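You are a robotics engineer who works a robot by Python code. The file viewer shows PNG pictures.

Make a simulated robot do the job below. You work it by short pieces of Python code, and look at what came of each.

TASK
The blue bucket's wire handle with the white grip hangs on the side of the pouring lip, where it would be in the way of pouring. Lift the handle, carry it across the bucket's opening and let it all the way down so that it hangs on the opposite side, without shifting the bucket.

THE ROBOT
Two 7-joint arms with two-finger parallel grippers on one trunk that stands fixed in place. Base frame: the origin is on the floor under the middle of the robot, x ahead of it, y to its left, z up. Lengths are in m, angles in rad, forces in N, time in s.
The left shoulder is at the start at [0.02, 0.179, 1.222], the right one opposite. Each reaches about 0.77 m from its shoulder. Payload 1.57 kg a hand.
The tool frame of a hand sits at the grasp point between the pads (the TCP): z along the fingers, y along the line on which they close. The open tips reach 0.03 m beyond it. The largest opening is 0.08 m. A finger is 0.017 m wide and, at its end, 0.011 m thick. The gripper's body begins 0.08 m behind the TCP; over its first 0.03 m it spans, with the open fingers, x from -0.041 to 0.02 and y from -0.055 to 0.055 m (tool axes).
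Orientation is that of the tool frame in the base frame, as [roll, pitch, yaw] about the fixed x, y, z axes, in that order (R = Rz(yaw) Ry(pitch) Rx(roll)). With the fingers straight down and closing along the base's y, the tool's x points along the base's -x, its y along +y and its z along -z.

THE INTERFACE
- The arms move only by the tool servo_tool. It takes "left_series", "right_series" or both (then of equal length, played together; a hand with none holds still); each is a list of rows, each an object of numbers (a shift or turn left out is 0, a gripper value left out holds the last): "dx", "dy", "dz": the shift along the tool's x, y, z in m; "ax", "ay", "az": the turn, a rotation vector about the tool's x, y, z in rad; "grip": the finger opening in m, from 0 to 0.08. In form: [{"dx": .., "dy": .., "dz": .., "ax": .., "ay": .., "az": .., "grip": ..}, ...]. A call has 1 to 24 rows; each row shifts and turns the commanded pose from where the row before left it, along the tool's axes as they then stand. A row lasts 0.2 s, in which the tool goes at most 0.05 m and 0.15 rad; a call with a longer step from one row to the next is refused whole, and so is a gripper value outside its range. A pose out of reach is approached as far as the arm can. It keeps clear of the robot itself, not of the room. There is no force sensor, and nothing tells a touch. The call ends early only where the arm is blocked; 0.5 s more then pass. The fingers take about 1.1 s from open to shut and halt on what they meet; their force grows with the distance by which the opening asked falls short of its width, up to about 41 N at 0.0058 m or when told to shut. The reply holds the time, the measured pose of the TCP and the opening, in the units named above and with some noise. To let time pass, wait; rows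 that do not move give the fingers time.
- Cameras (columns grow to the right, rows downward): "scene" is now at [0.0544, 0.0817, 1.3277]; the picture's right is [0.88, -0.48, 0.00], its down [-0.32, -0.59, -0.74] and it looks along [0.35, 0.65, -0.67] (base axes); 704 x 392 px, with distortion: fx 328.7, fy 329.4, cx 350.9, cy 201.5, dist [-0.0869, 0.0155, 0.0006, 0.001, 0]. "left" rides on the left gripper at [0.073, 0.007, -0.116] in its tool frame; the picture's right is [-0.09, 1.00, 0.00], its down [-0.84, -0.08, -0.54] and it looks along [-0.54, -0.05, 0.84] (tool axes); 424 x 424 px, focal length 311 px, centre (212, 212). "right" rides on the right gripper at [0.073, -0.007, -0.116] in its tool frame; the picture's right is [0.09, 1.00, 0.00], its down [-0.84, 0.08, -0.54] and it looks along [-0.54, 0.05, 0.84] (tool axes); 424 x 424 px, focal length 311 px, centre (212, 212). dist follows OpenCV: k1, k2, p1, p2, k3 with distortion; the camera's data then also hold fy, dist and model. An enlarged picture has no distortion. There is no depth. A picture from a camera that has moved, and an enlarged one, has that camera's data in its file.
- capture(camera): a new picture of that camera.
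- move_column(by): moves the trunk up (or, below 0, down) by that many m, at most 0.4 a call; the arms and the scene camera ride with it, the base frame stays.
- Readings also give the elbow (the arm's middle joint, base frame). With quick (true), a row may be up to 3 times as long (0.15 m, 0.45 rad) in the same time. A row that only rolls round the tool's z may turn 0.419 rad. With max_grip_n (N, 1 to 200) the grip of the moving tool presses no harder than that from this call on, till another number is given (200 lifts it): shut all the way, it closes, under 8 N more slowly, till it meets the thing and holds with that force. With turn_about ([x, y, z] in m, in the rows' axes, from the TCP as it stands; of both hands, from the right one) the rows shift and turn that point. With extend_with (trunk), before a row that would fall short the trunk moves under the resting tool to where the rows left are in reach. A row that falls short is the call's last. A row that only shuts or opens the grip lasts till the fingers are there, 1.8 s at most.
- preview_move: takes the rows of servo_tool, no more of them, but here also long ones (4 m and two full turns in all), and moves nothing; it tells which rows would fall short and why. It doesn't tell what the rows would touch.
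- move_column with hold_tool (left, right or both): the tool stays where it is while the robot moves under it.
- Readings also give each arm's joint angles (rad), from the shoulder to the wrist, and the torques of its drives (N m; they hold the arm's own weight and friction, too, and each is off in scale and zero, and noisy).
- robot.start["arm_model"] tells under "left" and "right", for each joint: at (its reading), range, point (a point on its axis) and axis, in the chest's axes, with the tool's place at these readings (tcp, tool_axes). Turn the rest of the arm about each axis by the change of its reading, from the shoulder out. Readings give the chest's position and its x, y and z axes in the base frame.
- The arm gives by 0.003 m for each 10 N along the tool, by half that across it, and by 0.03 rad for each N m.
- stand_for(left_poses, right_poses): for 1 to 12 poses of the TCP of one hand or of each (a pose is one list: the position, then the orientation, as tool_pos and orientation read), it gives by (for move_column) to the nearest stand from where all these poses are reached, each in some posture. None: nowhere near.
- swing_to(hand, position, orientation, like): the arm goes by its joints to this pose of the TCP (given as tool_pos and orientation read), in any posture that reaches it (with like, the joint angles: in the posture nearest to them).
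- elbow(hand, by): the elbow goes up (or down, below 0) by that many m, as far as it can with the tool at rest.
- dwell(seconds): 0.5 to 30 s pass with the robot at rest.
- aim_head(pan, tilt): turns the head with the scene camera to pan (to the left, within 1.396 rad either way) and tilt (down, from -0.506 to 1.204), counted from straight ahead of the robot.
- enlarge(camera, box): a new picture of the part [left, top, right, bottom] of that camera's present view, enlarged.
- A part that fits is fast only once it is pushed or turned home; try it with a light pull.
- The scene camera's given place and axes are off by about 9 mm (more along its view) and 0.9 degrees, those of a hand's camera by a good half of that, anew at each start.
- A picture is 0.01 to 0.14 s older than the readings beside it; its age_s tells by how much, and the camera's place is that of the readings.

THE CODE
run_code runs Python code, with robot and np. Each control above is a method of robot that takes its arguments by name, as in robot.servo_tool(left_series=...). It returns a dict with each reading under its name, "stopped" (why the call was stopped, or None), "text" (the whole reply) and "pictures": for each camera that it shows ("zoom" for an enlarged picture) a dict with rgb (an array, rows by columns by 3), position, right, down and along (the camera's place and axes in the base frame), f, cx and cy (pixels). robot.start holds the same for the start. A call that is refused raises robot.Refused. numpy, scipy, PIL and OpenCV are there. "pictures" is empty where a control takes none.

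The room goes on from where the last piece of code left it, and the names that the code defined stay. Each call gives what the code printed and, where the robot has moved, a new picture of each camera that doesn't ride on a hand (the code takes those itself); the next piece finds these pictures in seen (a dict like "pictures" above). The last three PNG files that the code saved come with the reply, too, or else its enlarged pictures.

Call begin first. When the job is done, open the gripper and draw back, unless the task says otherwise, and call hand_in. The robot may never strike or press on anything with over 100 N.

Request:
begin()

```text
The code runs in /workdir/runs/start0.
time_s: 0.0
left_tool_pos: [0.2972, 0.411, 1.2377]
left_orientation: [3.141, 0.0, -3.141]
left_width: 0.08
left_joint angles: [0.058, 2.079, 0.243, 1.628, 2.11, -1.81, 0.171]
left_joint torques: [4.64, 9.49, 6.0, -2.3, 0.09, -0.04, 0.05]
left_elbow: [0.0388, 0.4295, 1.371]
right_tool_pos: [0.3996, 0.0161, 1.2311]
right_orientation: [3.141, 0.001, -3.141]
right_width: 0.0802
right_joint angles: [1.885, 0.168, -1.241, 1.3, 1.791, -2.011, 1.232]
right_joint torques: [16.65, 0.19, 3.61, -0.88, -0.01, 0.04, 0.03]
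right_elbow: [0.2942, -0.2006, 1.3173]
trunk travel left (down, up): [-0.275, 0.295]
chest position: [-0.0002, 0.0006, 1.2214]
chest axes: [[1.0, 0.0, 0.0], [0.0, 1.0, 0.0], [0.0, 0.0, 1.0]]
head pan, tilt: [1.073, 0.735]
at 0 s; pictures: scene
```

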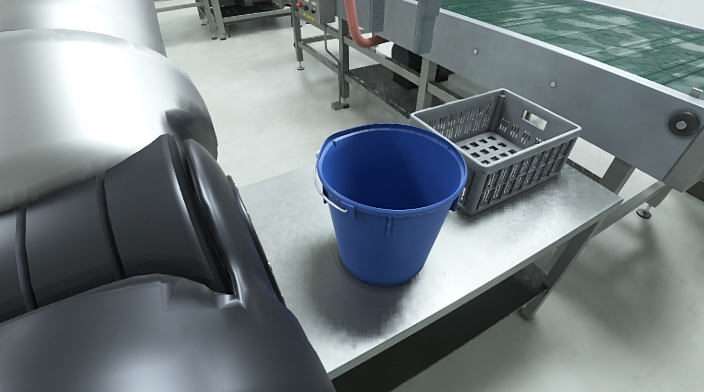

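```python
print(robot.start.keys())
print(robot.start['arm_model'])
p=robot.start['pictures']['scene']
print({k:v for k,v in p.items() if k!='rgb'})
from PIL import Image
z=robot.enlarge(camera='scene',box=[290,105,490,305])
print(z['text'])
print({k:v for k,v in z['pictures']['zoom'].items() if k!='rgb'})
Image.fromarray(z['pictures']['zoom']['rgb']).save('z.png')
for c in ['left','right']:
    r=robot.capture(camera=c)
    print({k:v for k,v in r['pictures'][c].items() if k!='rgb'})
    Image.fromarray(r['pictures'][c]['rgb']).save(c+'.png')
```

```text
dict_keys(['stopped', 'text', 'time_s', 'left_tool_pos', 'left_orientation', 'left_width', 'left_joint angles', 'left_joint torques', 'left_elbow', 'right_tool_pos', 'right_orientation', 'right_width', 'right_joint angles', 'right_joint torques', 'right_elbow', 'trunk travel left (down, up)', 'chest position', 'chest axes', 'head pan, tilt', 'pictures', 'arm_model'])
{'left': {'at': [0.05707, 2.07799, 0.24225, 1.62752, 2.10975, -1.80973, 0.17087], 'range': [[-1.15192, 2.96706], [-0.40143, 2.56563], [-2.56563, 2.56563], [0.03491, 2.51327], [-2.86234, 2.86234], [-2.00713, 2.00713], [-3.00197, 3.00197]], 'point': [[0.02, 0.1132, 0.0], [0.02, 0.1792, 0.0], [0.0176, 0.2556, 0.0424], [0.039, 0.4305, 0.1487], [0.1221, 0.4407, 0.1832], [0.2971, 0.4104, 0.2265], [0.2971, 0.4104, 0.1715]], 'axis': [[0.0, -1.0, 0.0], [0.9984, 0.0, 0.0571], [0.0277, -0.8741, -0.4849], [0.288, 0.4715, -0.8335], [-0.9573, 0.1659, -0.2369], [-0.1706, -0.9853, -0.0006], [-0.0003, -0.0005, 1.0]], 'slides': [False, False, False, False, False, False, False], 'tcp': [0.2972, 0.4105, 0.0165], 'tool_axes': [[-1.0, 0.0005, -0.0003], [0.0005, 1.0, 0.0005], [0.0003, 0.0005, -1.0]]}, 'right': {'at': [1.88443, 0.16773, -1.24093, 1.3001, 1.79071, -2.0101, 1.23308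], 'range': [[-1.15192, 2.96706], [-0.40143, 2.56563], [-2.56563, 2.56563], [0.03491, 2.51327], [-2.86234, 2.86234], [-2.00713, 2.00713], [-3.00197, 3.00197]], 'point': [[0.02, -0.1132, 0.0], [0.02, -0.1792, 0.0], [0.1019, -0.1938, 0.0266], [0.2945, -0.2014, 0.0987], [0.3455, -0.1396, 0.1408], [0.4002, 0.0166, 0.2185], [0.4002, 0.0166, 0.1635]], 'axis': [[0.0, -1.0, 0.0], [0.3084, 0.0, -0.9512], [0.9379, -0.1669, 0.3041], [-0.3432, -0.3194, 0.8833], [0.2993, 0.8542, 0.4252], [0.9437, -0.3308, 0.0002], [0.0001, -0.0001, -1.0]], 'slides': [False, False, False, False, False, False, False], 'tcp': [0.4002, 0.0165, 0.0085], 'tool_axes': [[-1.0, -0.0007, -0.0001], [-0.0007, 1.0, -0.0001], [0.0001, -0.0001, -1.0]]}}
{'position': array([0.0544, 0.0817, 1.3277]), 'right': array([ 0.8786, -0.4776,  0.    ]), 'down': array([-0.32  , -0.5887, -0.7423]), 'along': array([ 0.3545,  0.6521, -0.6701]), 'f': 328.7, 'cx': 350.9, 'cy': 201.5, 'fy': 329.4, 'dist': array([-0.0869,  0.0155,  0.0006,  0.001 ,  0.    ]), 'model': 'radial', 'age_s': 0.043}
1.91 times; it has an f, cx and cy of its own
{'position': array([0.0544, 0.0817, 1.3277]), 'right': array([ 0.8786, -0.4776,  0.    ]), 'down': array([-0.32  , -0.5887, -0.7423]), 'along': array([ 0.3545,  0.6521, -0.6701]), 'f': 628.6, 'cx': 274.9, 'cy': 188.4, 'age_s': 0.043}
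{'position': array([0.2224, 0.4169, 1.3541]), 'right': array([ 9.360e-02,  9.956e-01, -9.000e-04]), 'down': array([ 0.8366, -0.0781,  0.5422]), 'along': array([ 0.5397, -0.0515, -0.8402]), 'f': 310.7, 'cx': 212.0, 'cy': 212.0, 'age_s': 0.025}
{'position': array([0.3269, 0.0103, 1.346 ]), 'right': array([-9.340e-02,  9.956e-01, -2.000e-04]), 'down': array([0.8366, 0.0785, 0.5422]), 'along': array([ 0.5399,  0.0505, -0.8402]), 'f': 310.7, 'cx': 212.0, 'cy': 212.0, 'age_s': 0.046}
at 0 s; pictures: z.png, left.png, right.png
```

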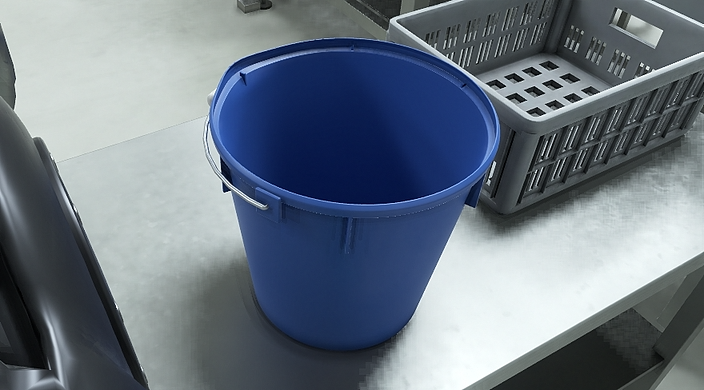

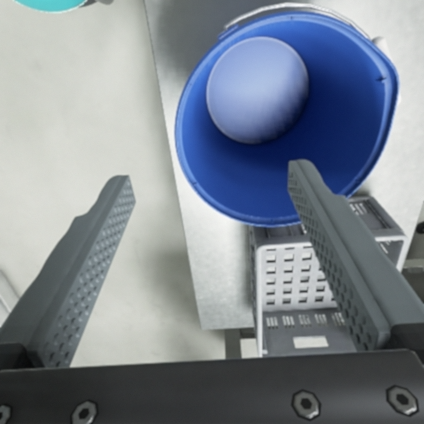

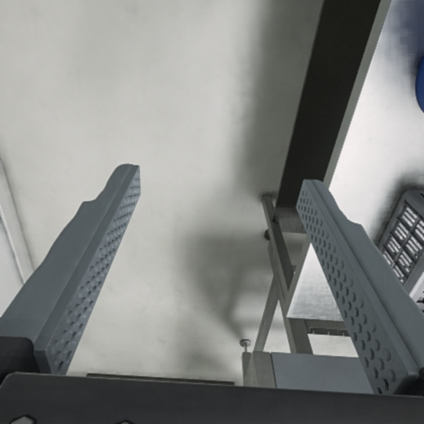

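```python
import cv2, pickle
from scipy.spatial.transform import Rotation as Rot
from scipy.optimize import least_squares
def ray(p,u,v):
    if 'dist' in p and p.get('dist') is not None:
        K=np.array([[p['f'],0,p['cx']],[0,p.get('fy',p['f']),p['cy']],[0,0,1]])
        x,y=cv2.undistortPoints(np.array([[[u,v]]],float),K,np.array(p['dist']))[0,0]
    else:
        x=(u-p['cx'])/p['f']; y=(v-p['cy'])/p['f']
    d=p['along']+x*p['right']+y*p['down']
    return np.array(p['position']),d/np.linalg.norm(d)
def proj(p,P):
    P=np.atleast_2d(P)-p['position']
    c=np.stack([P@p['right'],P@p['down'],P@p['along']],1)
    if 'dist' in p and p.get('dist') is not None:
        K=np.array([[p['f'],0,p['cx']],[0,p.get('fy',p['f']),p['cy']],[0,0,1]])
        return cv2.projectPoints(c,np.zeros(3),np.zeros(3),K,np.array(p['dist']))[0][:,0]
    return np.stack([p['cx']+p['f']*c[:,0]/c[:,2],p['cy']+p['f']*c[:,1]/c[:,2]],1)
def tri(obs):
    A=np.zeros((3,3));b=np.zeros(3)
    for p,u,v in obs:
        o,d=ray(p,u,v);M=np.eye(3)-np.outer(d,d);A+=M;b+=M@o
    X=np.linalg.solve(A,b)
    return X,[np.round(proj(p,X)[0]-[u,v],1) for p,u,v in obs]
def onz(p,u,v,z):
    o,d=ray(p,u,v);return o+d*(z-o[2])/d[2]
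def save(p,name,scale=1):
    im=Image.fromarray(p['rgb'])
    if scale!=1: im=im.resize((int(im.width*scale),int(im.height*scale)),Image.LANCZOS)
    im.save(name)
S0=z['pictures']['zoom']
L0=robot.capture(camera='left')['pictures']['left']
LZ0=robot.enlarge(camera='left',box=[170,0,410,240])['pictures']['zoom']
SZ0=robot.enlarge(camera='scene',box=[300,110,400,230])['pictures']['zoom']
save(LZ0,'a.png',2);save(SZ0,'b.png',2)
print(LZ0['rgb'].shape,SZ0['rgb'].shape)
sp=[(500,125),(490,170),(440,205),(380,216),(320,212),(240,178),(210,130),(400,42),(455,68),(485,95),(330,38)]
lp=[(176,130),(185,175),(215,210),(260,226),(205,57),(185,90),(240,28),(290,14),(330,20)]
def res(x):
    out=[]
    for u,v in sp: out.append(np.linalg.norm(onz(S0,u,v,x[2])[:2]-x[:2])-x[3])
    for u,v in lp: out.append(np.linalg.norm(onz(L0,u,v,x[2])[:2]-x[:2])-x[3])
    return out
f=least_squares(res,[0.3,0.5,0.95,0.14]);print(f.x,np.round(f.fun,3))
```

```text
(424, 424, 3) (390, 704, 3)
[0.37399601 0.50346547 0.96017784 0.14669634] [-0.003 -0.     0.003  0.004  0.005  0.004 -0.001  0.01  -0.001 -0.004
  0.004  0.001  0.001 -0.002 -0.007  0.     0.001 -0.001 -0.005 -0.009]
at 0 s; pictures: a.png, b.png
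```

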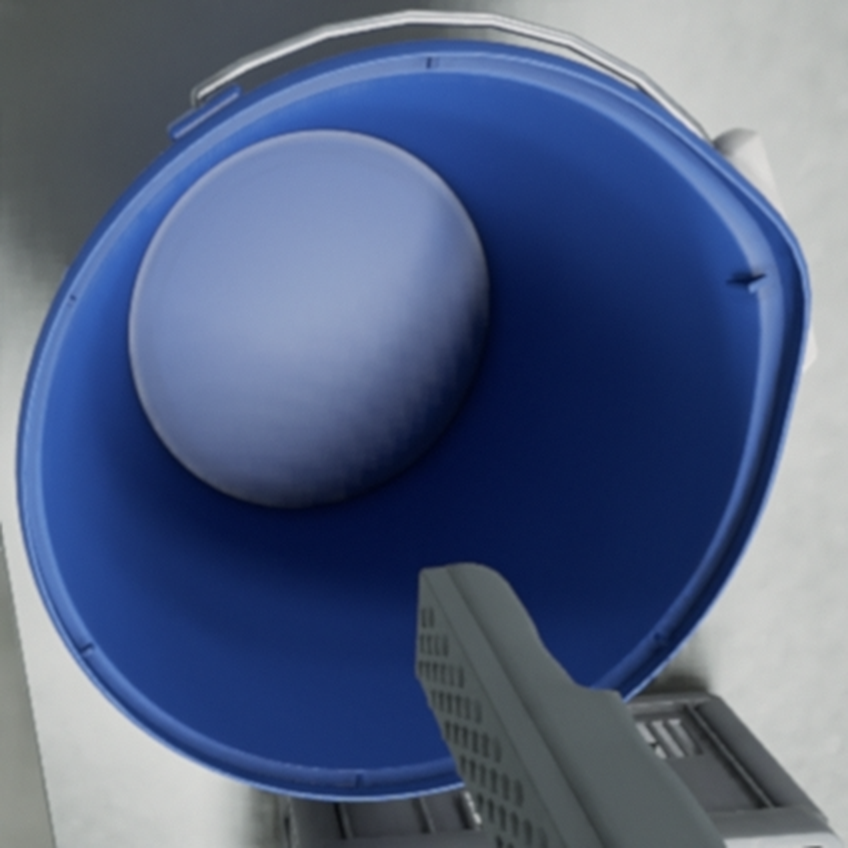

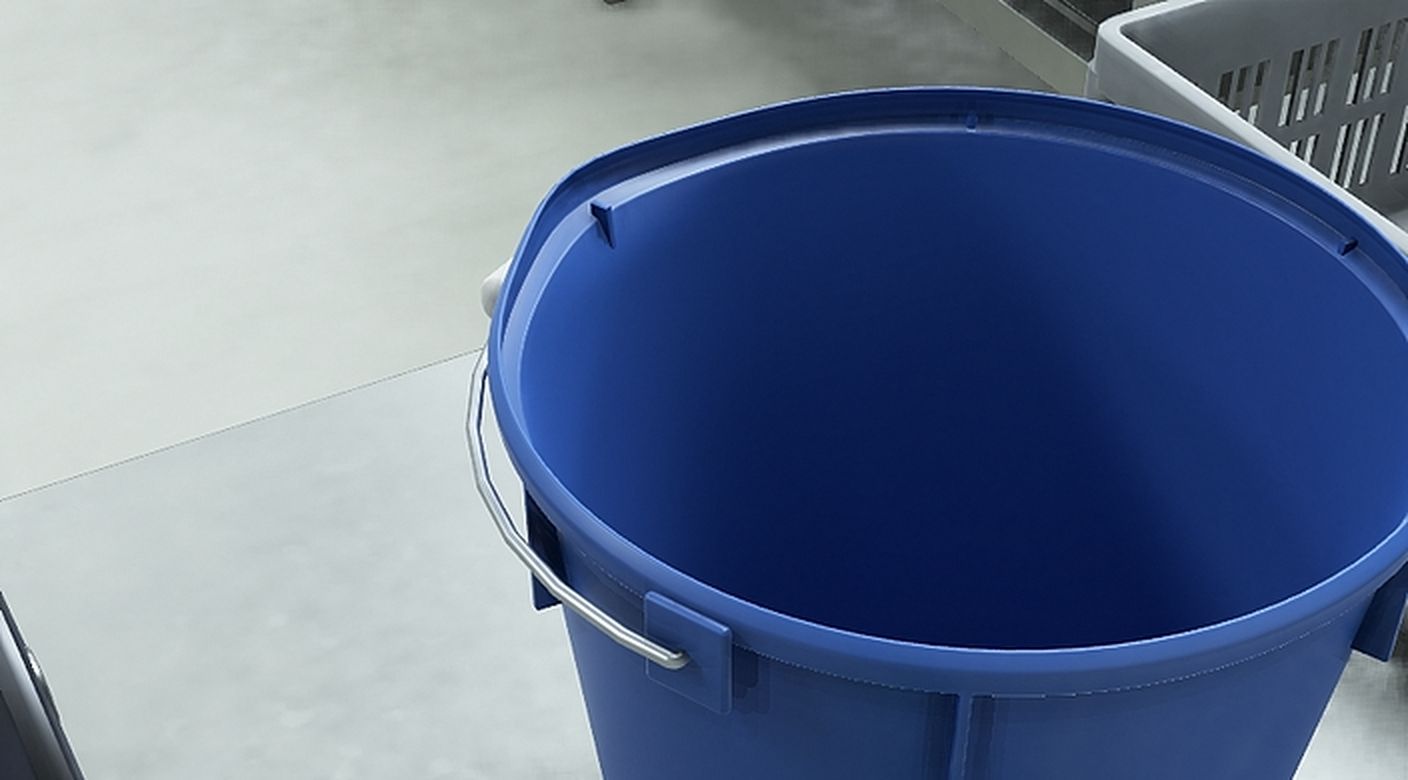

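```python
print('pivot',tri([(LZ0,197/2,100/2),(SZ0,680/2,660/2)]))
print('notch',tri([(LZ0,757/2,280/2),(SZ0,602/2,206/2)]))
print('gripend',tri([(LZ0,735/2,143/2),(SZ0,495/2,295/2)]))
print('rib',tri([(LZ0,662/2,640/2),(SZ0,972/2,121/2)]))
print('rib2',tri([(LZ0,358/2,778/2),(SZ0,1348/2,245/2)]))
state={'r':robot.start}
def Rof(o): return Rot.from_euler('xyz',o).as_matrix()
def eul(R): return Rot.from_matrix(R).as_euler('xyz')
def cur(hand='left'):
    r=state['r'];return np.array(r[hand+'_tool_pos']),Rof(r[hand+'_orientation'])
def rows_for(p0,R0,poses,step=0.03,astep=0.1):
    rows=[];p=np.array(p0,float);R=R0.copy()
    for P,Q in poses:
        P=np.array(P,float)
        rv=Rot.from_matrix(R.T@Q).as_rotvec()
        n=max(1,int(np.ceil(max(np.linalg.norm(P-p)/step,np.linalg.norm(rv)/astep))))
        d=(P-p)/n
        for i in range(n):
            l=R.T@d
            rows.append(dict(dx=float(l[0]),dy=float(l[1]),dz=float(l[2]),ax=float(rv[0]/n),ay=float(rv[1]/n),az=float(rv[2]/n)))
            R=R@Rot.from_rotvec(rv/n).as_matrix()
        p=P;R=Q
    return rows
def show(r):
    print('stopped',r['stopped'],'t',r['time_s'],'pos',r['left_tool_pos'],'ori',r['left_orientation'],'w',r['left_width'],'\n q',r['left_joint angles'],'tau',r['left_joint torques'],'elbow',r['left_elbow'],'chest',r['chest position'])
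def go(poses,hand='left',step=0.03,astep=0.1,**kw):
    p,R=cur(hand)
    rows=rows_for(p,R,poses,step,astep)
    for i in range(0,len(rows),24):
        r=robot.servo_tool(**{hand+'_series':rows[i:i+24]},**kw);state['r']=r
        if r['stopped']: print(r['text']);break
    show(r);return r
def prev(poses,hand='left'):
    p,R=cur(hand)
    rows=rows_for(p,R,poses,4,6)
    r=robot.preview_move(**{hand+'_series':rows});print(r['text']);return r
Rd=Rof([np.pi,0,np.pi])
def Rz(a): return Rot.from_rotvec([0,0,a]).as_matrix()
prev([([0.30,0.66,1.2],Rd)])
```

```text
pivot (array([0.23786938, 0.43124962, 0.94927798]), [array([ 1.1, -3.3]), array([ 3.7, -0.1])])
notch (array([0.30512414, 0.61042924, 0.96712406]), [array([ 2. , -3.1]), array([3.2, 0.1])])
gripend (array([0.26499558, 0.60399483, 0.94991498]), [array([ 3.2, -5.1]), array([5. , 0.3])])
rib (array([0.43775913, 0.59983565, 0.96714682]), [array([ 0.7, -1.3]), array([ 1.7, -0.3])])
rib2 (array([0.49491435, 0.48050684, 0.96723778]), [array([-0.4,  1. ]), array([-1.4,  0.7])])
left hand would fall short: row 1 (row 1: the arm is stretched; short by 0.032 m and 0.0 rad; the last pose is in reach with the trunk moved by 0.1 m; with extend_with the robot looks for a place from which the rows are in reach)
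at 0 s; pictures: scene
```

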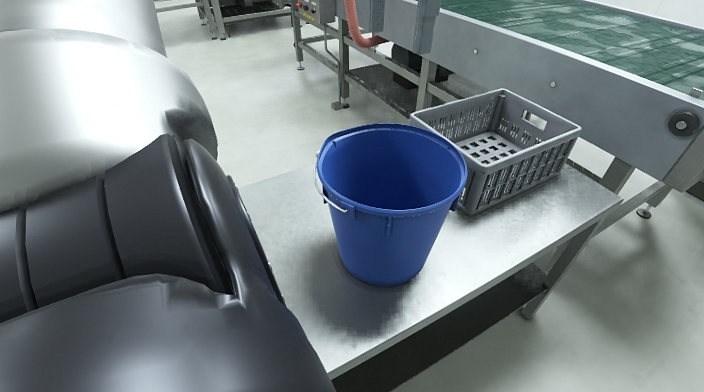

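```python
def Rtool(head,tilt_axis=None,tilt=0):
    # fingers down, tool x heading 'head' (deg)
    R=Rz(np.radians(head)-np.pi)@Rd
    return R
R1=Rtool(120)
r=prev([([0.27,0.62,1.12],R1)])
if 'short' not in r['text']:
    go([([0.28,0.55,1.18],Rtool(140)),([0.27,0.62,1.12],R1)])
    L1=robot.capture(camera='left')['pictures']['left'];save(L1,'a.png',2)
```

```text
every row is in reach
stopped None t 2.9 pos [0.2711, 0.6196, 1.1216] ori [3.139, -0.003, 2.09] w 0.08 
 q [-0.082, 1.847, 0.028, 1.005, 1.834, -1.667, -1.587] tau [4.94, 14.27, 5.26, -0.83, -0.02, 0.05, 0.1] elbow [0.0563, 0.4578, 1.2966] chest [0.0005, 0.0002, 1.2202]
at 3 s; pictures: scene, a.png
```

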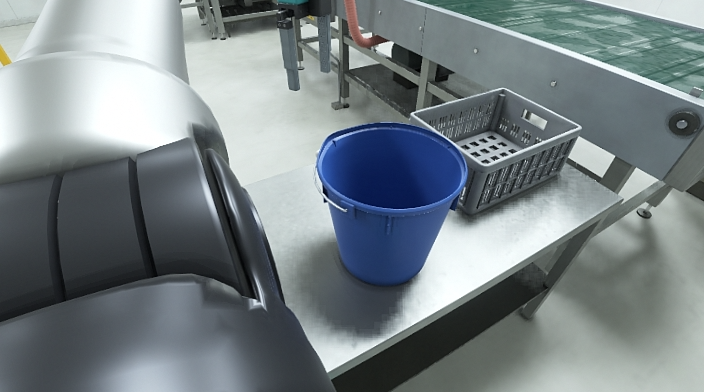

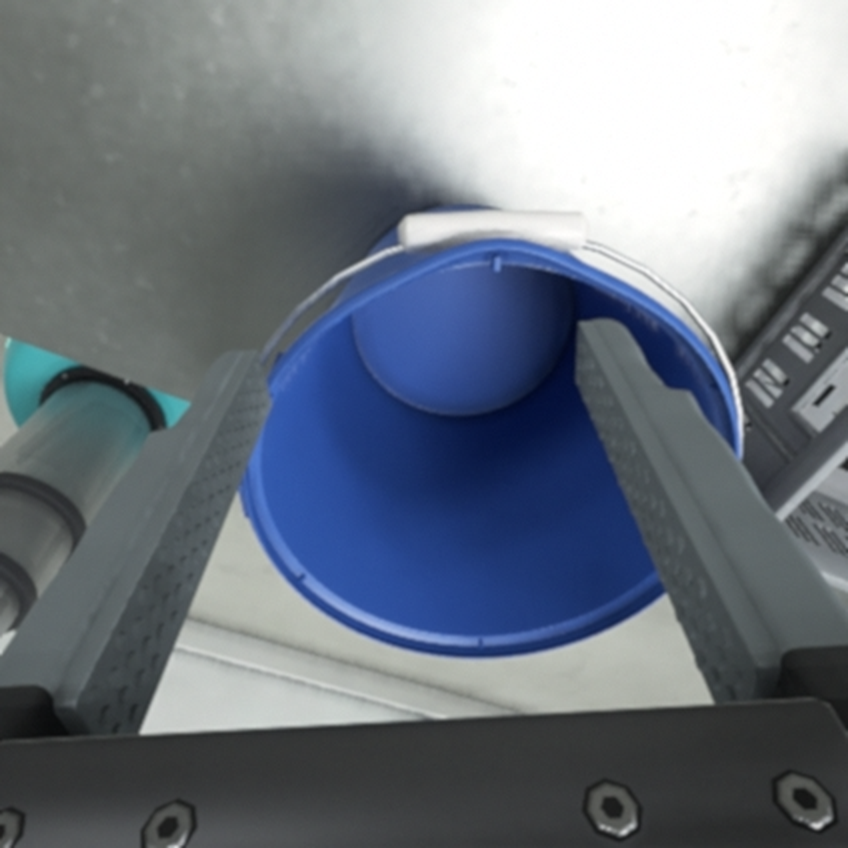

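```python
LZ1=robot.enlarge(camera='left',box=[180,60,320,200])['pictures']['zoom'];save(LZ1,'a.png',2)
print(tri([(L1,497/2,264/2),(LZ0,757/2,280/2),(SZ0,602/2,206/2)]))
r=prev([([0.30,0.64,1.06],Rtool(90))])
if 'short' not in r['text']:
    go([([0.30,0.64,1.06],Rtool(90))])
    L2=robot.capture(camera='left')['pictures']['left'];save(L2,'b.png',2)
```

```text
(array([0.30735742, 0.61543074, 0.96194399]), [array([-1. ,  1.1]), array([ 5.3, -1.6]), array([3.1, 2.5])])
every row is in reach
stopped None t 4.5 pos [0.298, 0.6391, 1.0599] ori [-3.141, 0.002, 1.572] w 0.08 
 q [-0.677, 1.894, 0.29, 0.766, 2.044, -1.48, -2.243] tau [6.33, 10.8, 4.33, -2.2, -0.01, 0.07, 0.06] elbow [0.105, 0.4515, 1.2808] chest [0.0004, 0.0002, 1.2202]
at 4 s; pictures: scene, a.png, b.png
```

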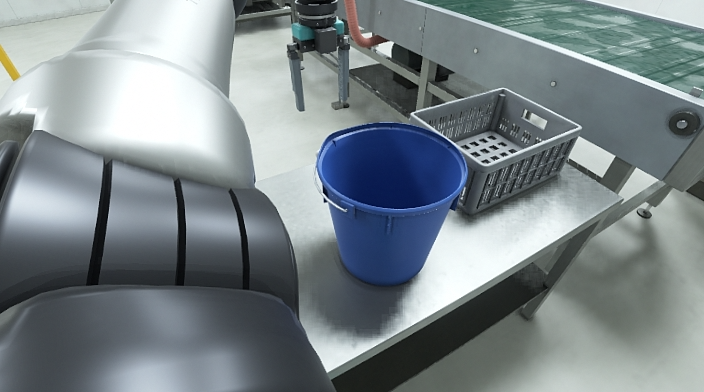

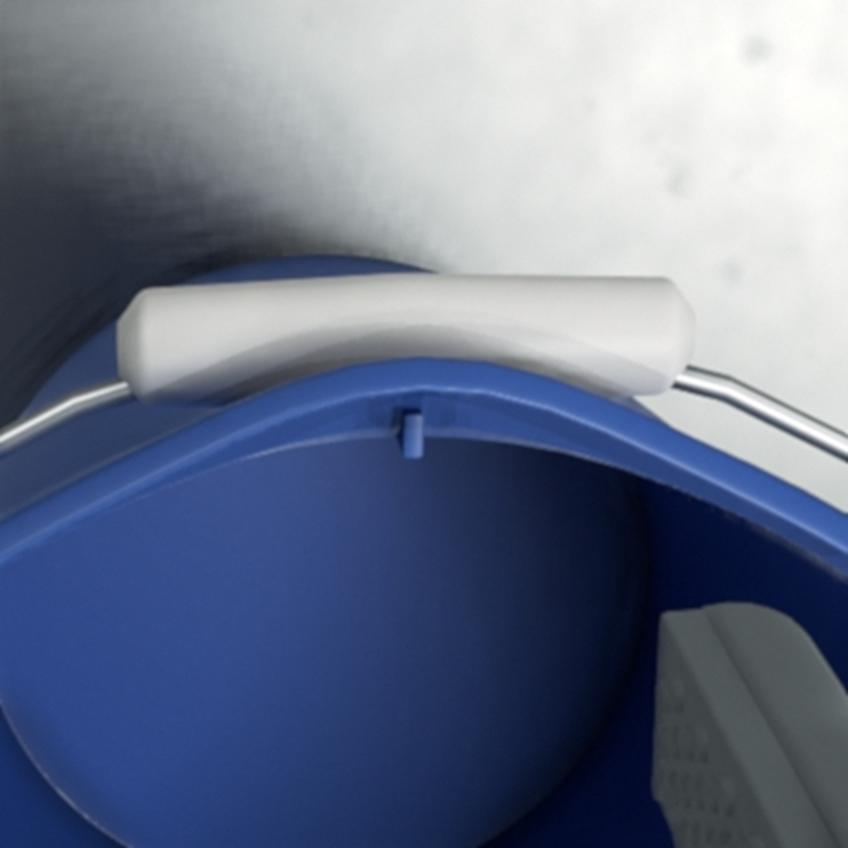

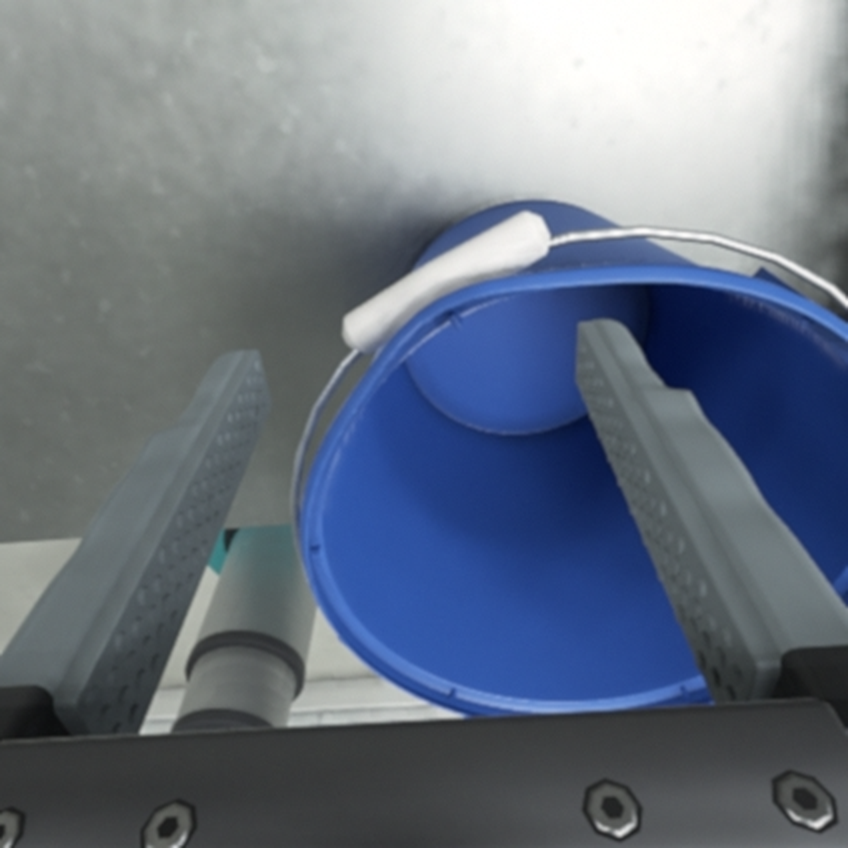

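```python
LZ2=robot.enlarge(camera='left',box=[140,80,320,260])['pictures']['zoom'];save(LZ2,'a.png',2)
r=prev([([0.23,0.58,1.06],Rtool(160))])
if 'short' not in r['text']:
    go([([0.23,0.58,1.06],Rtool(160))])
    L3=robot.capture(camera='left')['pictures']['left'];save(L3,'b.png',2)
    go([([0.19,0.47,1.06],Rtool(195))])
    L4=robot.capture(camera='left')['pictures']['left'];save(L4,'c.png',2)
```

```text
every row is in reach
stopped None t 7.4 pos [0.2317, 0.5806, 1.0594] ori [3.137, 0.0, 2.801] w 0.08 
 q [0.438, 1.983, -0.763, 1.464, 1.977, -1.339, -0.735] tau [2.95, 11.89, 6.02, -1.95, 0.13, -0.03, 0.09] elbow [-0.0037, 0.4532, 1.3201] chest [0.0011, -0.0004, 1.2206]
stopped None t 9.2 pos [0.1895, 0.4697, 1.0589] ori [-3.142, -0.004, -2.881] w 0.08 
 q [0.476, 2.302, -0.904, 2.046, 2.072, -1.072, 0.113] tau [0.92, 8.69, 5.42, -2.72, 0.16, -0.14, 0.0] elbow [-0.0451, 0.4116, 1.3879] chest [0.0012, -0.0002, 1.221]
at 9 s; pictures: scene, a.png, b.png, c.png
```

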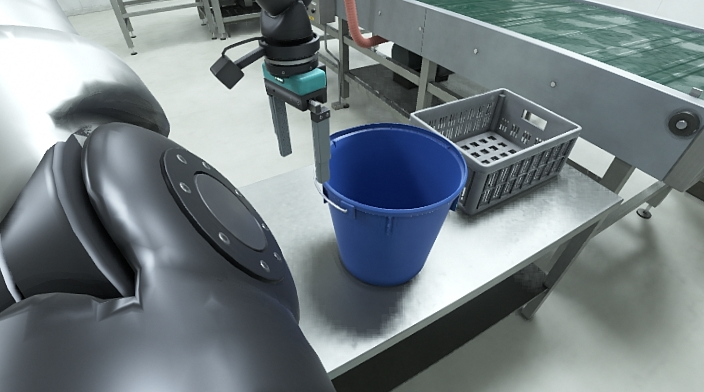

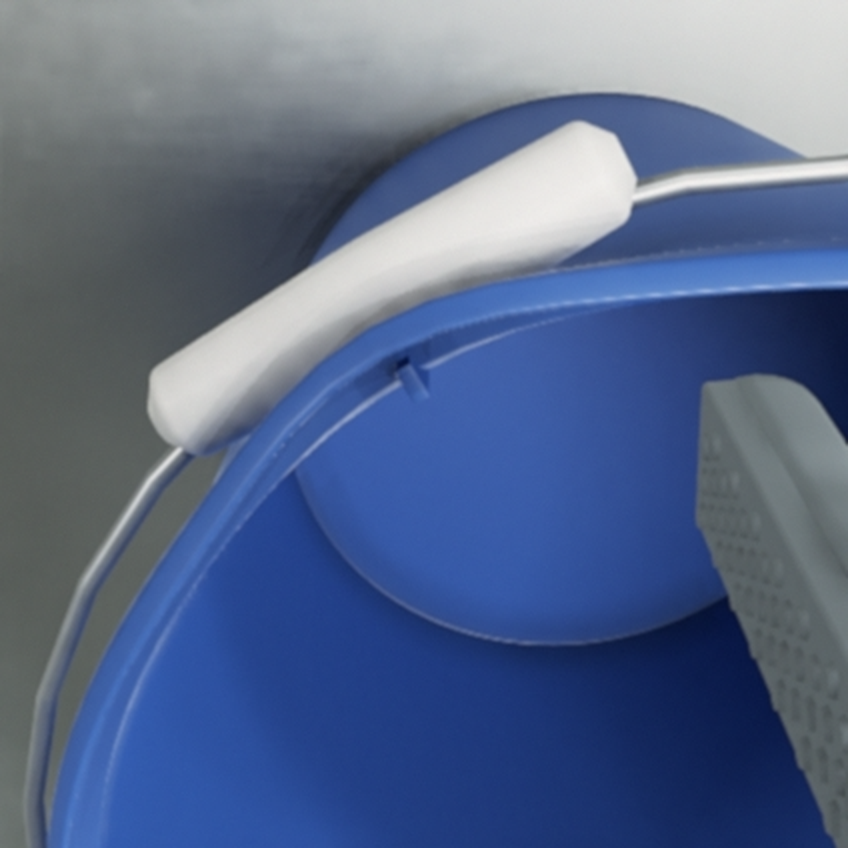

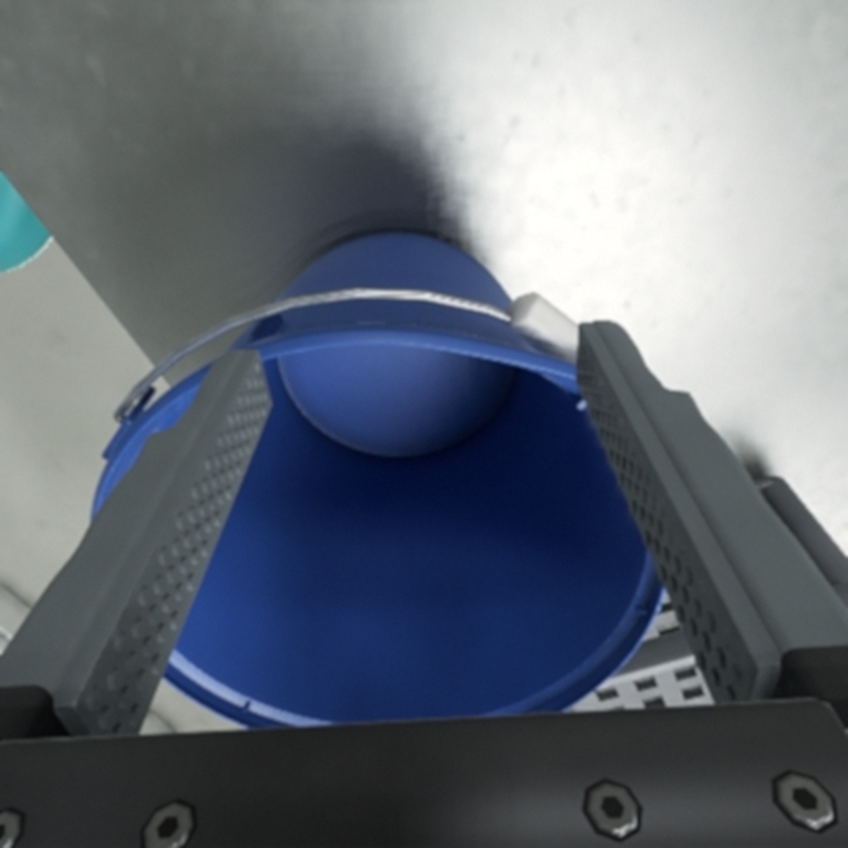

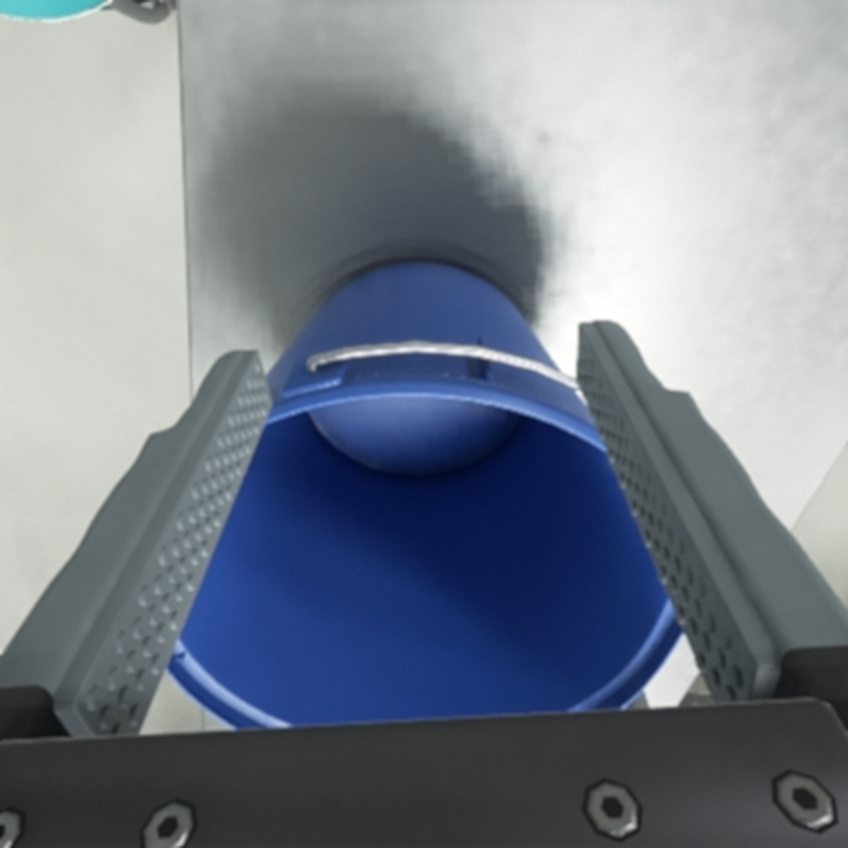

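```python
LZ4=robot.enlarge(camera='left',box=[120,130,300,310])['pictures']['zoom'];save(LZ4,'a.png',2)
feats={
'A':[(LZ1,128,388),(LZ2,185,452),(L3,511,317)],
'B':[(LZ1,680,378),(LZ2,634,194)],
'notch':[(LZ1,413,455),(LZ2,423,397),(L3,581,406)],
'piv':[(L4,312,362),(L3,118,415),(LZ0,196,98),(SZ0,678,660)],
'R1':[(LZ0,430,63),(L2,316,548)],
'R2':[(LZ0,73,297),(L1,301,577),(L2,452,692)],
'R3':[(LZ0,85,650),(L1,480,642),(L2,684,690),(L3,246,705),(L4,180,656)],
'R4':[(LZ0,358,778),(SZ0,1348,245)],
'R5':[(LZ0,662,640),(L1,714,387),(L3,643,607),(SZ0,972,121)],
}
def corr(p,c):
    M=np.stack([p['right'],p['down'],p['along']],1)
    q=dict(p);q['position']=p['position']+M@c[:3]
    M2=M@Rot.from_rotvec(c[3:]).as_matrix()
    q['right'],q['down'],q['along']=M2.T
    return q
def isS(p): return np.linalg.norm(p['position'][:2]-[0.054,0.082])<0.05
def bundle(feats):
    names=list(feats)
    X0=np.array([tri([(p,u/2,v/2) for p,u,v in feats[n]])[0] for n in names])
    def res(x):
        cl,cs=x[:6],x[6:12];X=x[12:].reshape(-1,3);out=[]
        for n,P in zip(names,X):
            for p,u,v in feats[n]:
                q=corr(p,cs if isS(p) else cl)
                out+=list((proj(q,P)[0]-[u/2,v/2])/(p['f']*0.004))
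        out+=list(cl/np.array([.003,.003,.004,.006,.006,.006]))+list(cs/np.array([.005,.005,.008,.01,.01,.01]))
        return np.array(out)
    f=least_squares(res,np.r_[np.zeros(12),X0.ravel()],loss='soft_l1')
    print('cl',f.x[:6].round(4),'cs',f.x[6:12].round(4));print(f.fun.round(1))
    return f.x[:6],f.x[6:12],dict(zip(names,f.x[12:].reshape(-1,3)))
cl,cs,F=bundle(feats)
for n in F: print(n,F[n].round(4))
```

```text
cl [ 0.0006 -0.0009 -0.0026  0.0012  0.0014  0.0008] cs [ 0.0007  0.0006  0.0046 -0.0045 -0.0001  0.001 ]
[ 0.  -0.5 -0.   0.  -0.2  0.3 -0.2 -0.7  0.3  0.4  0.  -0.6  0.1  0.2
 -0.2  0.2  0.3 -1.2  0.   0.9 -0.   0.1  0.2 -0.2  0.  -0.2  0.2  0.
 -0.1  0.5 -0.2 -0.5 -0.2  0.2  0.4  0.3  0.1  0.2 -0.2 -0.1  0.1  0.6
 -0.1 -0.8 -0.1  0.3 -0.4  0.1  0.1 -0.4  0.1 -0.8 -0.4  0.9  0.1  0.2
  0.2 -0.3 -0.6  0.2  0.2  0.1  0.1  0.1  0.6 -0.4 -0.   0.1]
A [0.268  0.602  0.9402]
B [0.348  0.6394 0.9366]
notch [0.3107 0.615  0.9547]
piv [0.2368 0.4318 0.946 ]
R1 [0.2337 0.5047 0.9531]
R2 [0.2917 0.3852 0.9553]
R3 [0.4276 0.373  0.9541]
R4 [0.4988 0.4838 0.9589]
R5 [0.4433 0.6075 0.955 ]
at 9 s; pictures: a.png
```

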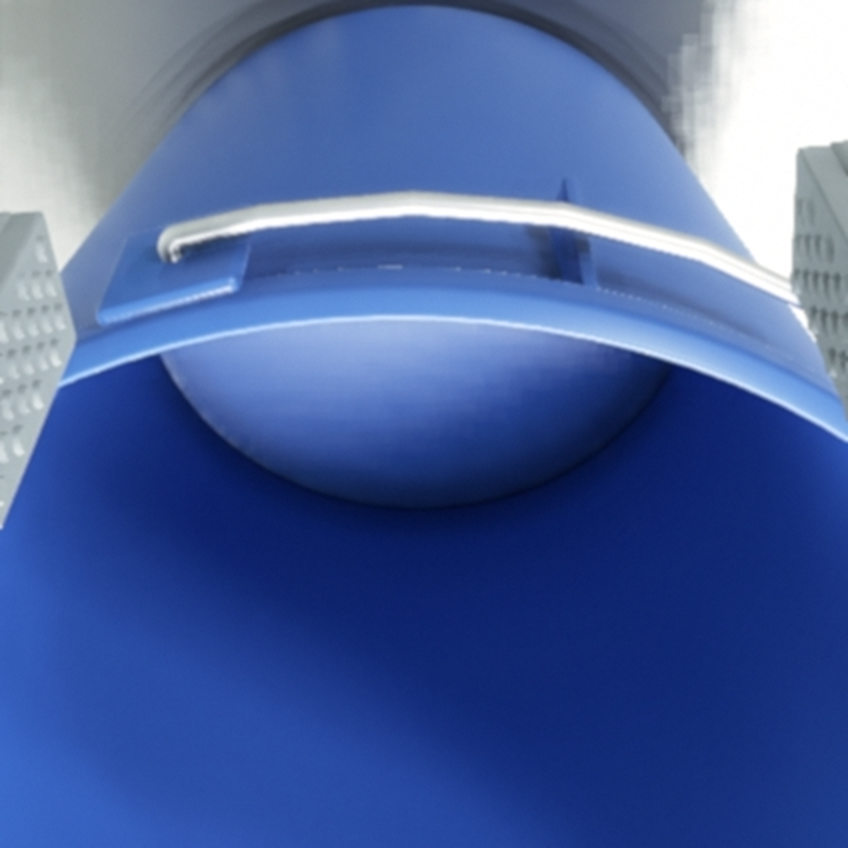

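```python
C=np.array([0.367,0.495,0.946]);hd=np.radians(115.4)
U=np.array([np.cos(hd),np.sin(hd),0]);Aax=np.array([np.sin(hd),-np.cos(hd),0]);Z=np.array([0,0,1.])
B_=np.stack([U,Aax,Z],1)
def toB(P): return (np.array(P)-C)@B_
def frB(b): return C+B_@np.array(b)
def cc(p): return corr(p,cs if isS(p) else cl)
for n in F: print(n,toB(F[n]).round(4))
def line(p,u,v):
    o,d=ray(cc(p),u/2,v/2);o=toB(o);d=d@B_
    return o,d
def rep(name,p,u,v,zs=(-0.02,-0.01,0,0.01,0.02)):
    o,d=line(p,u,v)
    print(name,[tuple((o+d*(zz-o[2])/d[2]).round(4)[:2]) for zz in zs])
np.set_printoptions(legacy='1.25')
rep('lip LZ1',LZ1,420,358);rep('lip LZ2',LZ2,385,322);rep('lip LZ0',LZ0,803,255);rep('lip SZ0',SZ0,570,172)
rep('grip out LZ1',LZ1,420,273);rep('grip out LZ1 A',LZ1,150,287);rep('grip in LZ1 A',LZ1,150,402);rep('grip in LZ1 B',LZ1,660,395);rep('grip out LZ1 B',LZ1,665,277)
rep('grip out LZ2',LZ2,575,122);rep('grip in LZ2',LZ2,610,232);rep('grip out LZ0',LZ0,758,135);rep('grip out LZ0 B',LZ0,817,355);rep('grip out L3',L3,535,293)
```

```text
A [ 0.1391 -0.0436 -0.0058]
B [ 0.1386  0.0448 -0.0094]
notch [0.1326 0.0006 0.0087]
piv [-0.0012 -0.1448 -0.    ]
R1 [ 0.066  -0.1163  0.0071]
R2 [-0.0669 -0.1151  0.0093]
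R3 [-0.1363  0.0024  0.0081]
R4 [-0.0667  0.1143  0.0129]
R5 [0.0689 0.1172 0.009 ]
lip LZ1 [(0.1385, 0.0044), (0.1414, 0.0032), (0.1443, 0.002), (0.1472, 0.0008), (0.1501, -0.0004)]
lip LZ2 [(0.1371, -0.0031), (0.1406, -0.0015), (0.1441, 0.0002), (0.1476, 0.0019), (0.1512, 0.0036)]
lip LZ0 [(0.1635, 0.0108), (0.1595, 0.0067), (0.1555, 0.0026), (0.1516, -0.0015), (0.1476, -0.0056)]
lip SZ0 [(0.1915, 0.0484), (0.1807, 0.0357), (0.1699, 0.0231), (0.1591, 0.0104), (0.1483, -0.0023)]
grip out LZ1 [(0.1522, 0.0037), (0.1547, 0.0025), (0.1571, 0.0013), (0.1596, 0.0001), (0.1621, -0.001)]
grip out LZ1 A [(0.1507, -0.04), (0.1532, -0.0397), (0.1557, -0.0395), (0.1582, -0.0393), (0.1607, -0.0391)]
grip in LZ1 A [(0.1319, -0.0405), (0.135, -0.0402), (0.1381, -0.04), (0.1412, -0.0397), (0.1443, -0.0395)]
grip in LZ1 B [(0.1318, 0.0448), (0.1349, 0.0423), (0.138, 0.0398), (0.1411, 0.0373), (0.1442, 0.0349)]
grip out LZ1 B [(0.151, 0.0433), (0.1535, 0.0409), (0.156, 0.0384), (0.1585, 0.036), (0.161, 0.0335)]
grip out LZ2 [(0.1513, 0.0414), (0.1543, 0.0413), (0.1572, 0.0413), (0.1602, 0.0412), (0.1632, 0.0411)]
grip in LZ2 [(0.1314, 0.0386), (0.1351, 0.0386), (0.1389, 0.0386), (0.1426, 0.0386), (0.1464, 0.0386)]
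grip out LZ0 [(0.1591, -0.0359), (0.1552, -0.0389), (0.1514, -0.0419), (0.1475, -0.045), (0.1436, -0.048)]
grip out LZ0 B [(0.1599, 0.0493), (0.156, 0.0443), (0.1521, 0.0393), (0.1482, 0.0343), (0.1443, 0.0293)]
grip out L3 [(0.1505, -0.0379), (0.1522, -0.0418), (0.1538, -0.0457), (0.1555, -0.0496), (0.1572, -0.0535)]
at 9 s; pictures: none, as the robot has not moved
```

```python
t=np.radians(28)
x=np.cos(t)*U+np.sin(t)*Z; zt=np.sin(t)*U-np.cos(t)*Z
Rt=np.stack([x,np.cross(zt,x),zt],1)
Pt=frB([0.137,-0.04,0.085])
way=[([0.23,0.56,1.07],Rtool(150)),(Pt,Rt)]
r=prev(way)
if 'short' not in r['text']:
    go(way)
    L5=robot.capture(camera='left')['pictures']['left'];save(L5,'b.png',2)
    LZ5=robot.enlarge(camera='left',box=[150,130,290,270])['pictures']['zoom'];save(LZ5,'a.png',2)
    print(toB(cc(L5)['position']))
```

```text
every row is in reach
stopped None t 13.0 pos [0.2729, 0.6023, 1.0323] ori [3.141, -0.48, 2.009] w 0.08 
 q [-0.131, 1.815, -0.162, 1.522, 1.386, -1.478, -1.14] tau [5.47, 12.44, 6.07, -1.27, -0.23, -0.15, 0.04] elbow [0.0571, 0.4623, 1.282] chest [-0.0001, 0.0004, 1.2228]
[ 0.14974094 -0.03268885  0.22444527]
at 13 s; pictures: scene, b.png, a.png
```

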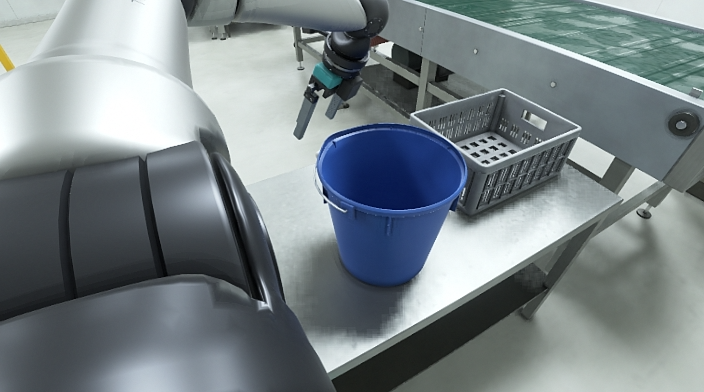

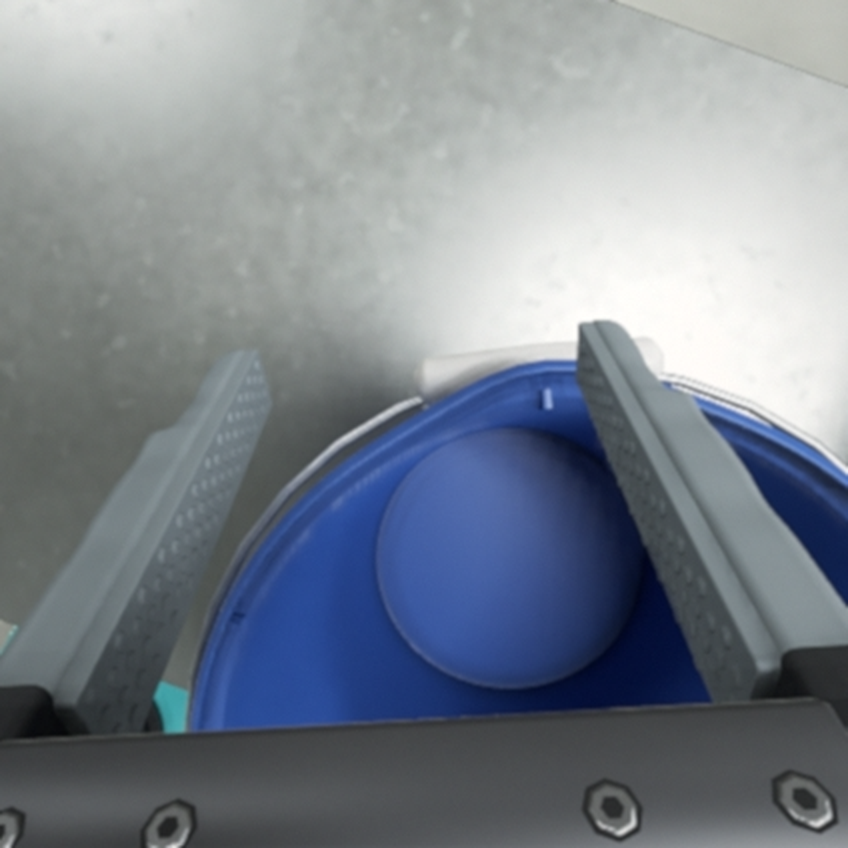

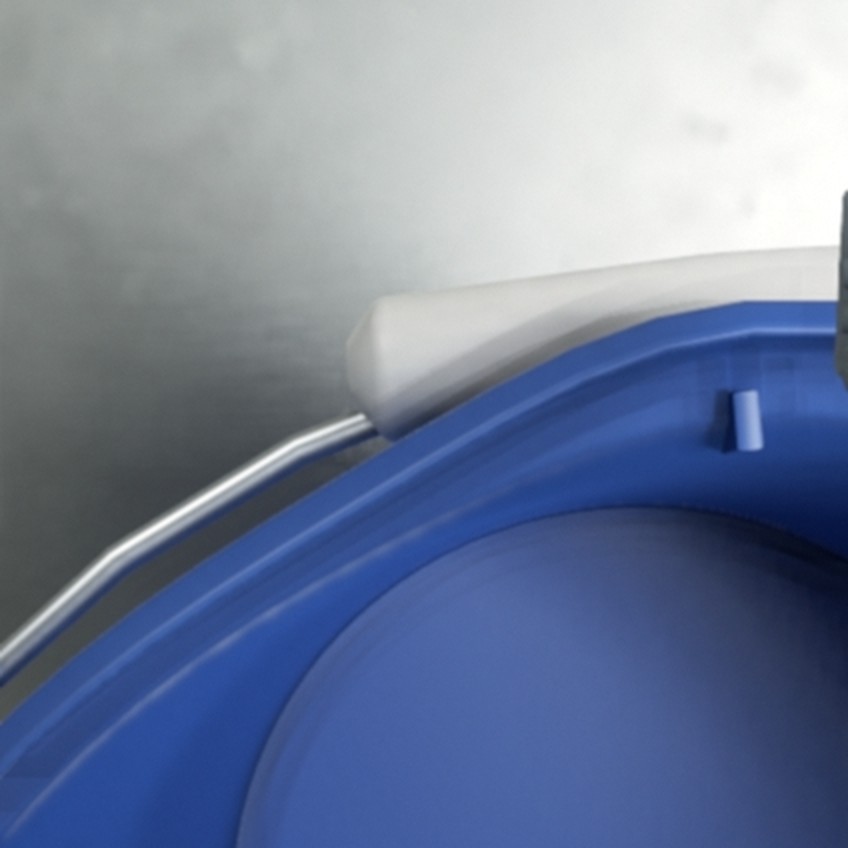

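```python
feats['A'].append((LZ5,370,426));feats['notch'].append((LZ5,750,447));feats['R1'].append((L5,238,618));feats['B'].append((L5,663,376))
cl,cs,F=bundle(feats)
for n in F: print(n,toB(F[n]).round(4))
def onB(p,u,v,zz):
    o,d=line(p,u,v);return (o+d*(zz-o[2])/d[2]).round(4)
for uv in [(0,720),(180,580),(300,500),(395,442),(470,400),(570,350),(660,318),(745,301)]:
    b=onB(LZ5,*uv,0.014);print('rim',b,np.hypot(*b[:2]).round(4))
for uv in [(378,297),(347,350),(352,385),(390,440),(550,278),(740,252)]: print('grip',onB(LZ5,*uv,-0.008))
for uv in [(365,427),(298,450),(113,565),(0,668)]:
    b=onB(LZ5,*uv,-0.006);print('wire',b,np.hypot(*b[:2]).round(4))
def pose(th,r,a,off=0.0):
    th=np.radians(th);x=np.cos(th)*U+np.sin(th)*Z;tt=-np.sin(th)*U+np.cos(th)*Z
    return C+r*x+a*Aax+off*tt, np.stack([x,np.cross(Aax,x),Aax],1)
way=[pose(0,0.20,-0.10,0.10),pose(-3,0.16,-0.10)]+[pose(th,0.15,-0.06) for th in range(-3,190,15)]
r=prev(way)
print(robot.stand_for(left_poses=[list(P)+list(eul(R)) for P,R in way[::2]]))
```

```text
cl [ 0.0007 -0.0013 -0.0011  0.0019  0.0015  0.0005] cs [ 0.0008  0.0009  0.0052 -0.0054 -0.0002  0.0009]
[ 0.  -0.3  0.2  0.  -0.5  0.4 -0.1 -0.4  0.4 -0.8  0.3  0.5 -0.3  0.
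 -0.1 -0.7 -0.2  0.2 -0.1  0.1  0.3  0.2  0.3 -1.2  0.   0.8  0.1  0.1
  0.3 -0.2 -0.1 -0.3 -0.1  0.4  0.4 -0.1 -0.   0.6 -0.2 -0.5 -0.2  0.2
  0.4  0.2  0.1  0.2 -0.2 -0.1  0.   0.6 -0.1 -0.8 -0.1  0.3 -0.4  0.1
  0.1 -0.4  0.1 -0.8 -0.4  1.   0.1  0.2  0.2 -0.4 -0.3  0.3  0.2  0.1
  0.2  0.2  0.6 -0.5 -0.   0.1]
A [ 0.1387 -0.0434 -0.0073]
B [ 0.1397  0.0445 -0.0068]
notch [0.1327 0.0005 0.0079]
piv [-0.0012 -0.1445 -0.0014]
R1 [ 0.0658 -0.1165  0.0062]
R2 [-0.0669 -0.1149  0.008 ]
R3 [-0.136   0.0026  0.0067]
R4 [-0.0666  0.1143  0.0116]
R5 [0.0689 0.1172 0.0077]
rim [ 0.1097 -0.0873  0.014 ] 0.1402
rim [ 0.1239 -0.0652  0.014 ] 0.14
rim [ 0.1318 -0.0509  0.014 ] 0.1413
rim [ 0.1373 -0.0397  0.014 ] 0.1429
rim [ 0.1413 -0.031   0.014 ] 0.1447
rim [ 0.1458 -0.0196  0.014 ] 0.1471
rim [ 0.1484 -0.0095  0.014 ] 0.1487
rim [ 1.495e-01 -1.000e-04  1.400e-02] 0.1495
grip [ 0.1539 -0.041  -0.008 ]
grip [ 0.1478 -0.0453 -0.008 ]
grip [ 0.1434 -0.0451 -0.008 ]
grip [ 0.1363 -0.0411 -0.008 ]
grip [ 0.1543 -0.0199 -0.008 ]
grip [ 0.1553  0.0031 -0.008 ]
wire [ 0.1383 -0.0439 -0.006 ] 0.1451
wire [ 0.1362 -0.0523 -0.006 ] 0.1459
wire [ 0.124  -0.0764 -0.006 ] 0.1456
wire [ 0.1123 -0.0918 -0.006 ] 0.145
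left hand would fall short: row 10, 11, 12, 13, 14, 15 (row 10: joint 2, 7 at its end (1 is at the shoulder); short by 0.026 m and 0.175 rad; another posture of the arm reaches the last pose; with extend_with the robot looks for a place from which the rows are in reach)
{'stopped': None, 'text': 'by: 0.0', 'by': 0.0, 'pictures': {}}
at 13 s; pictures: scene
```

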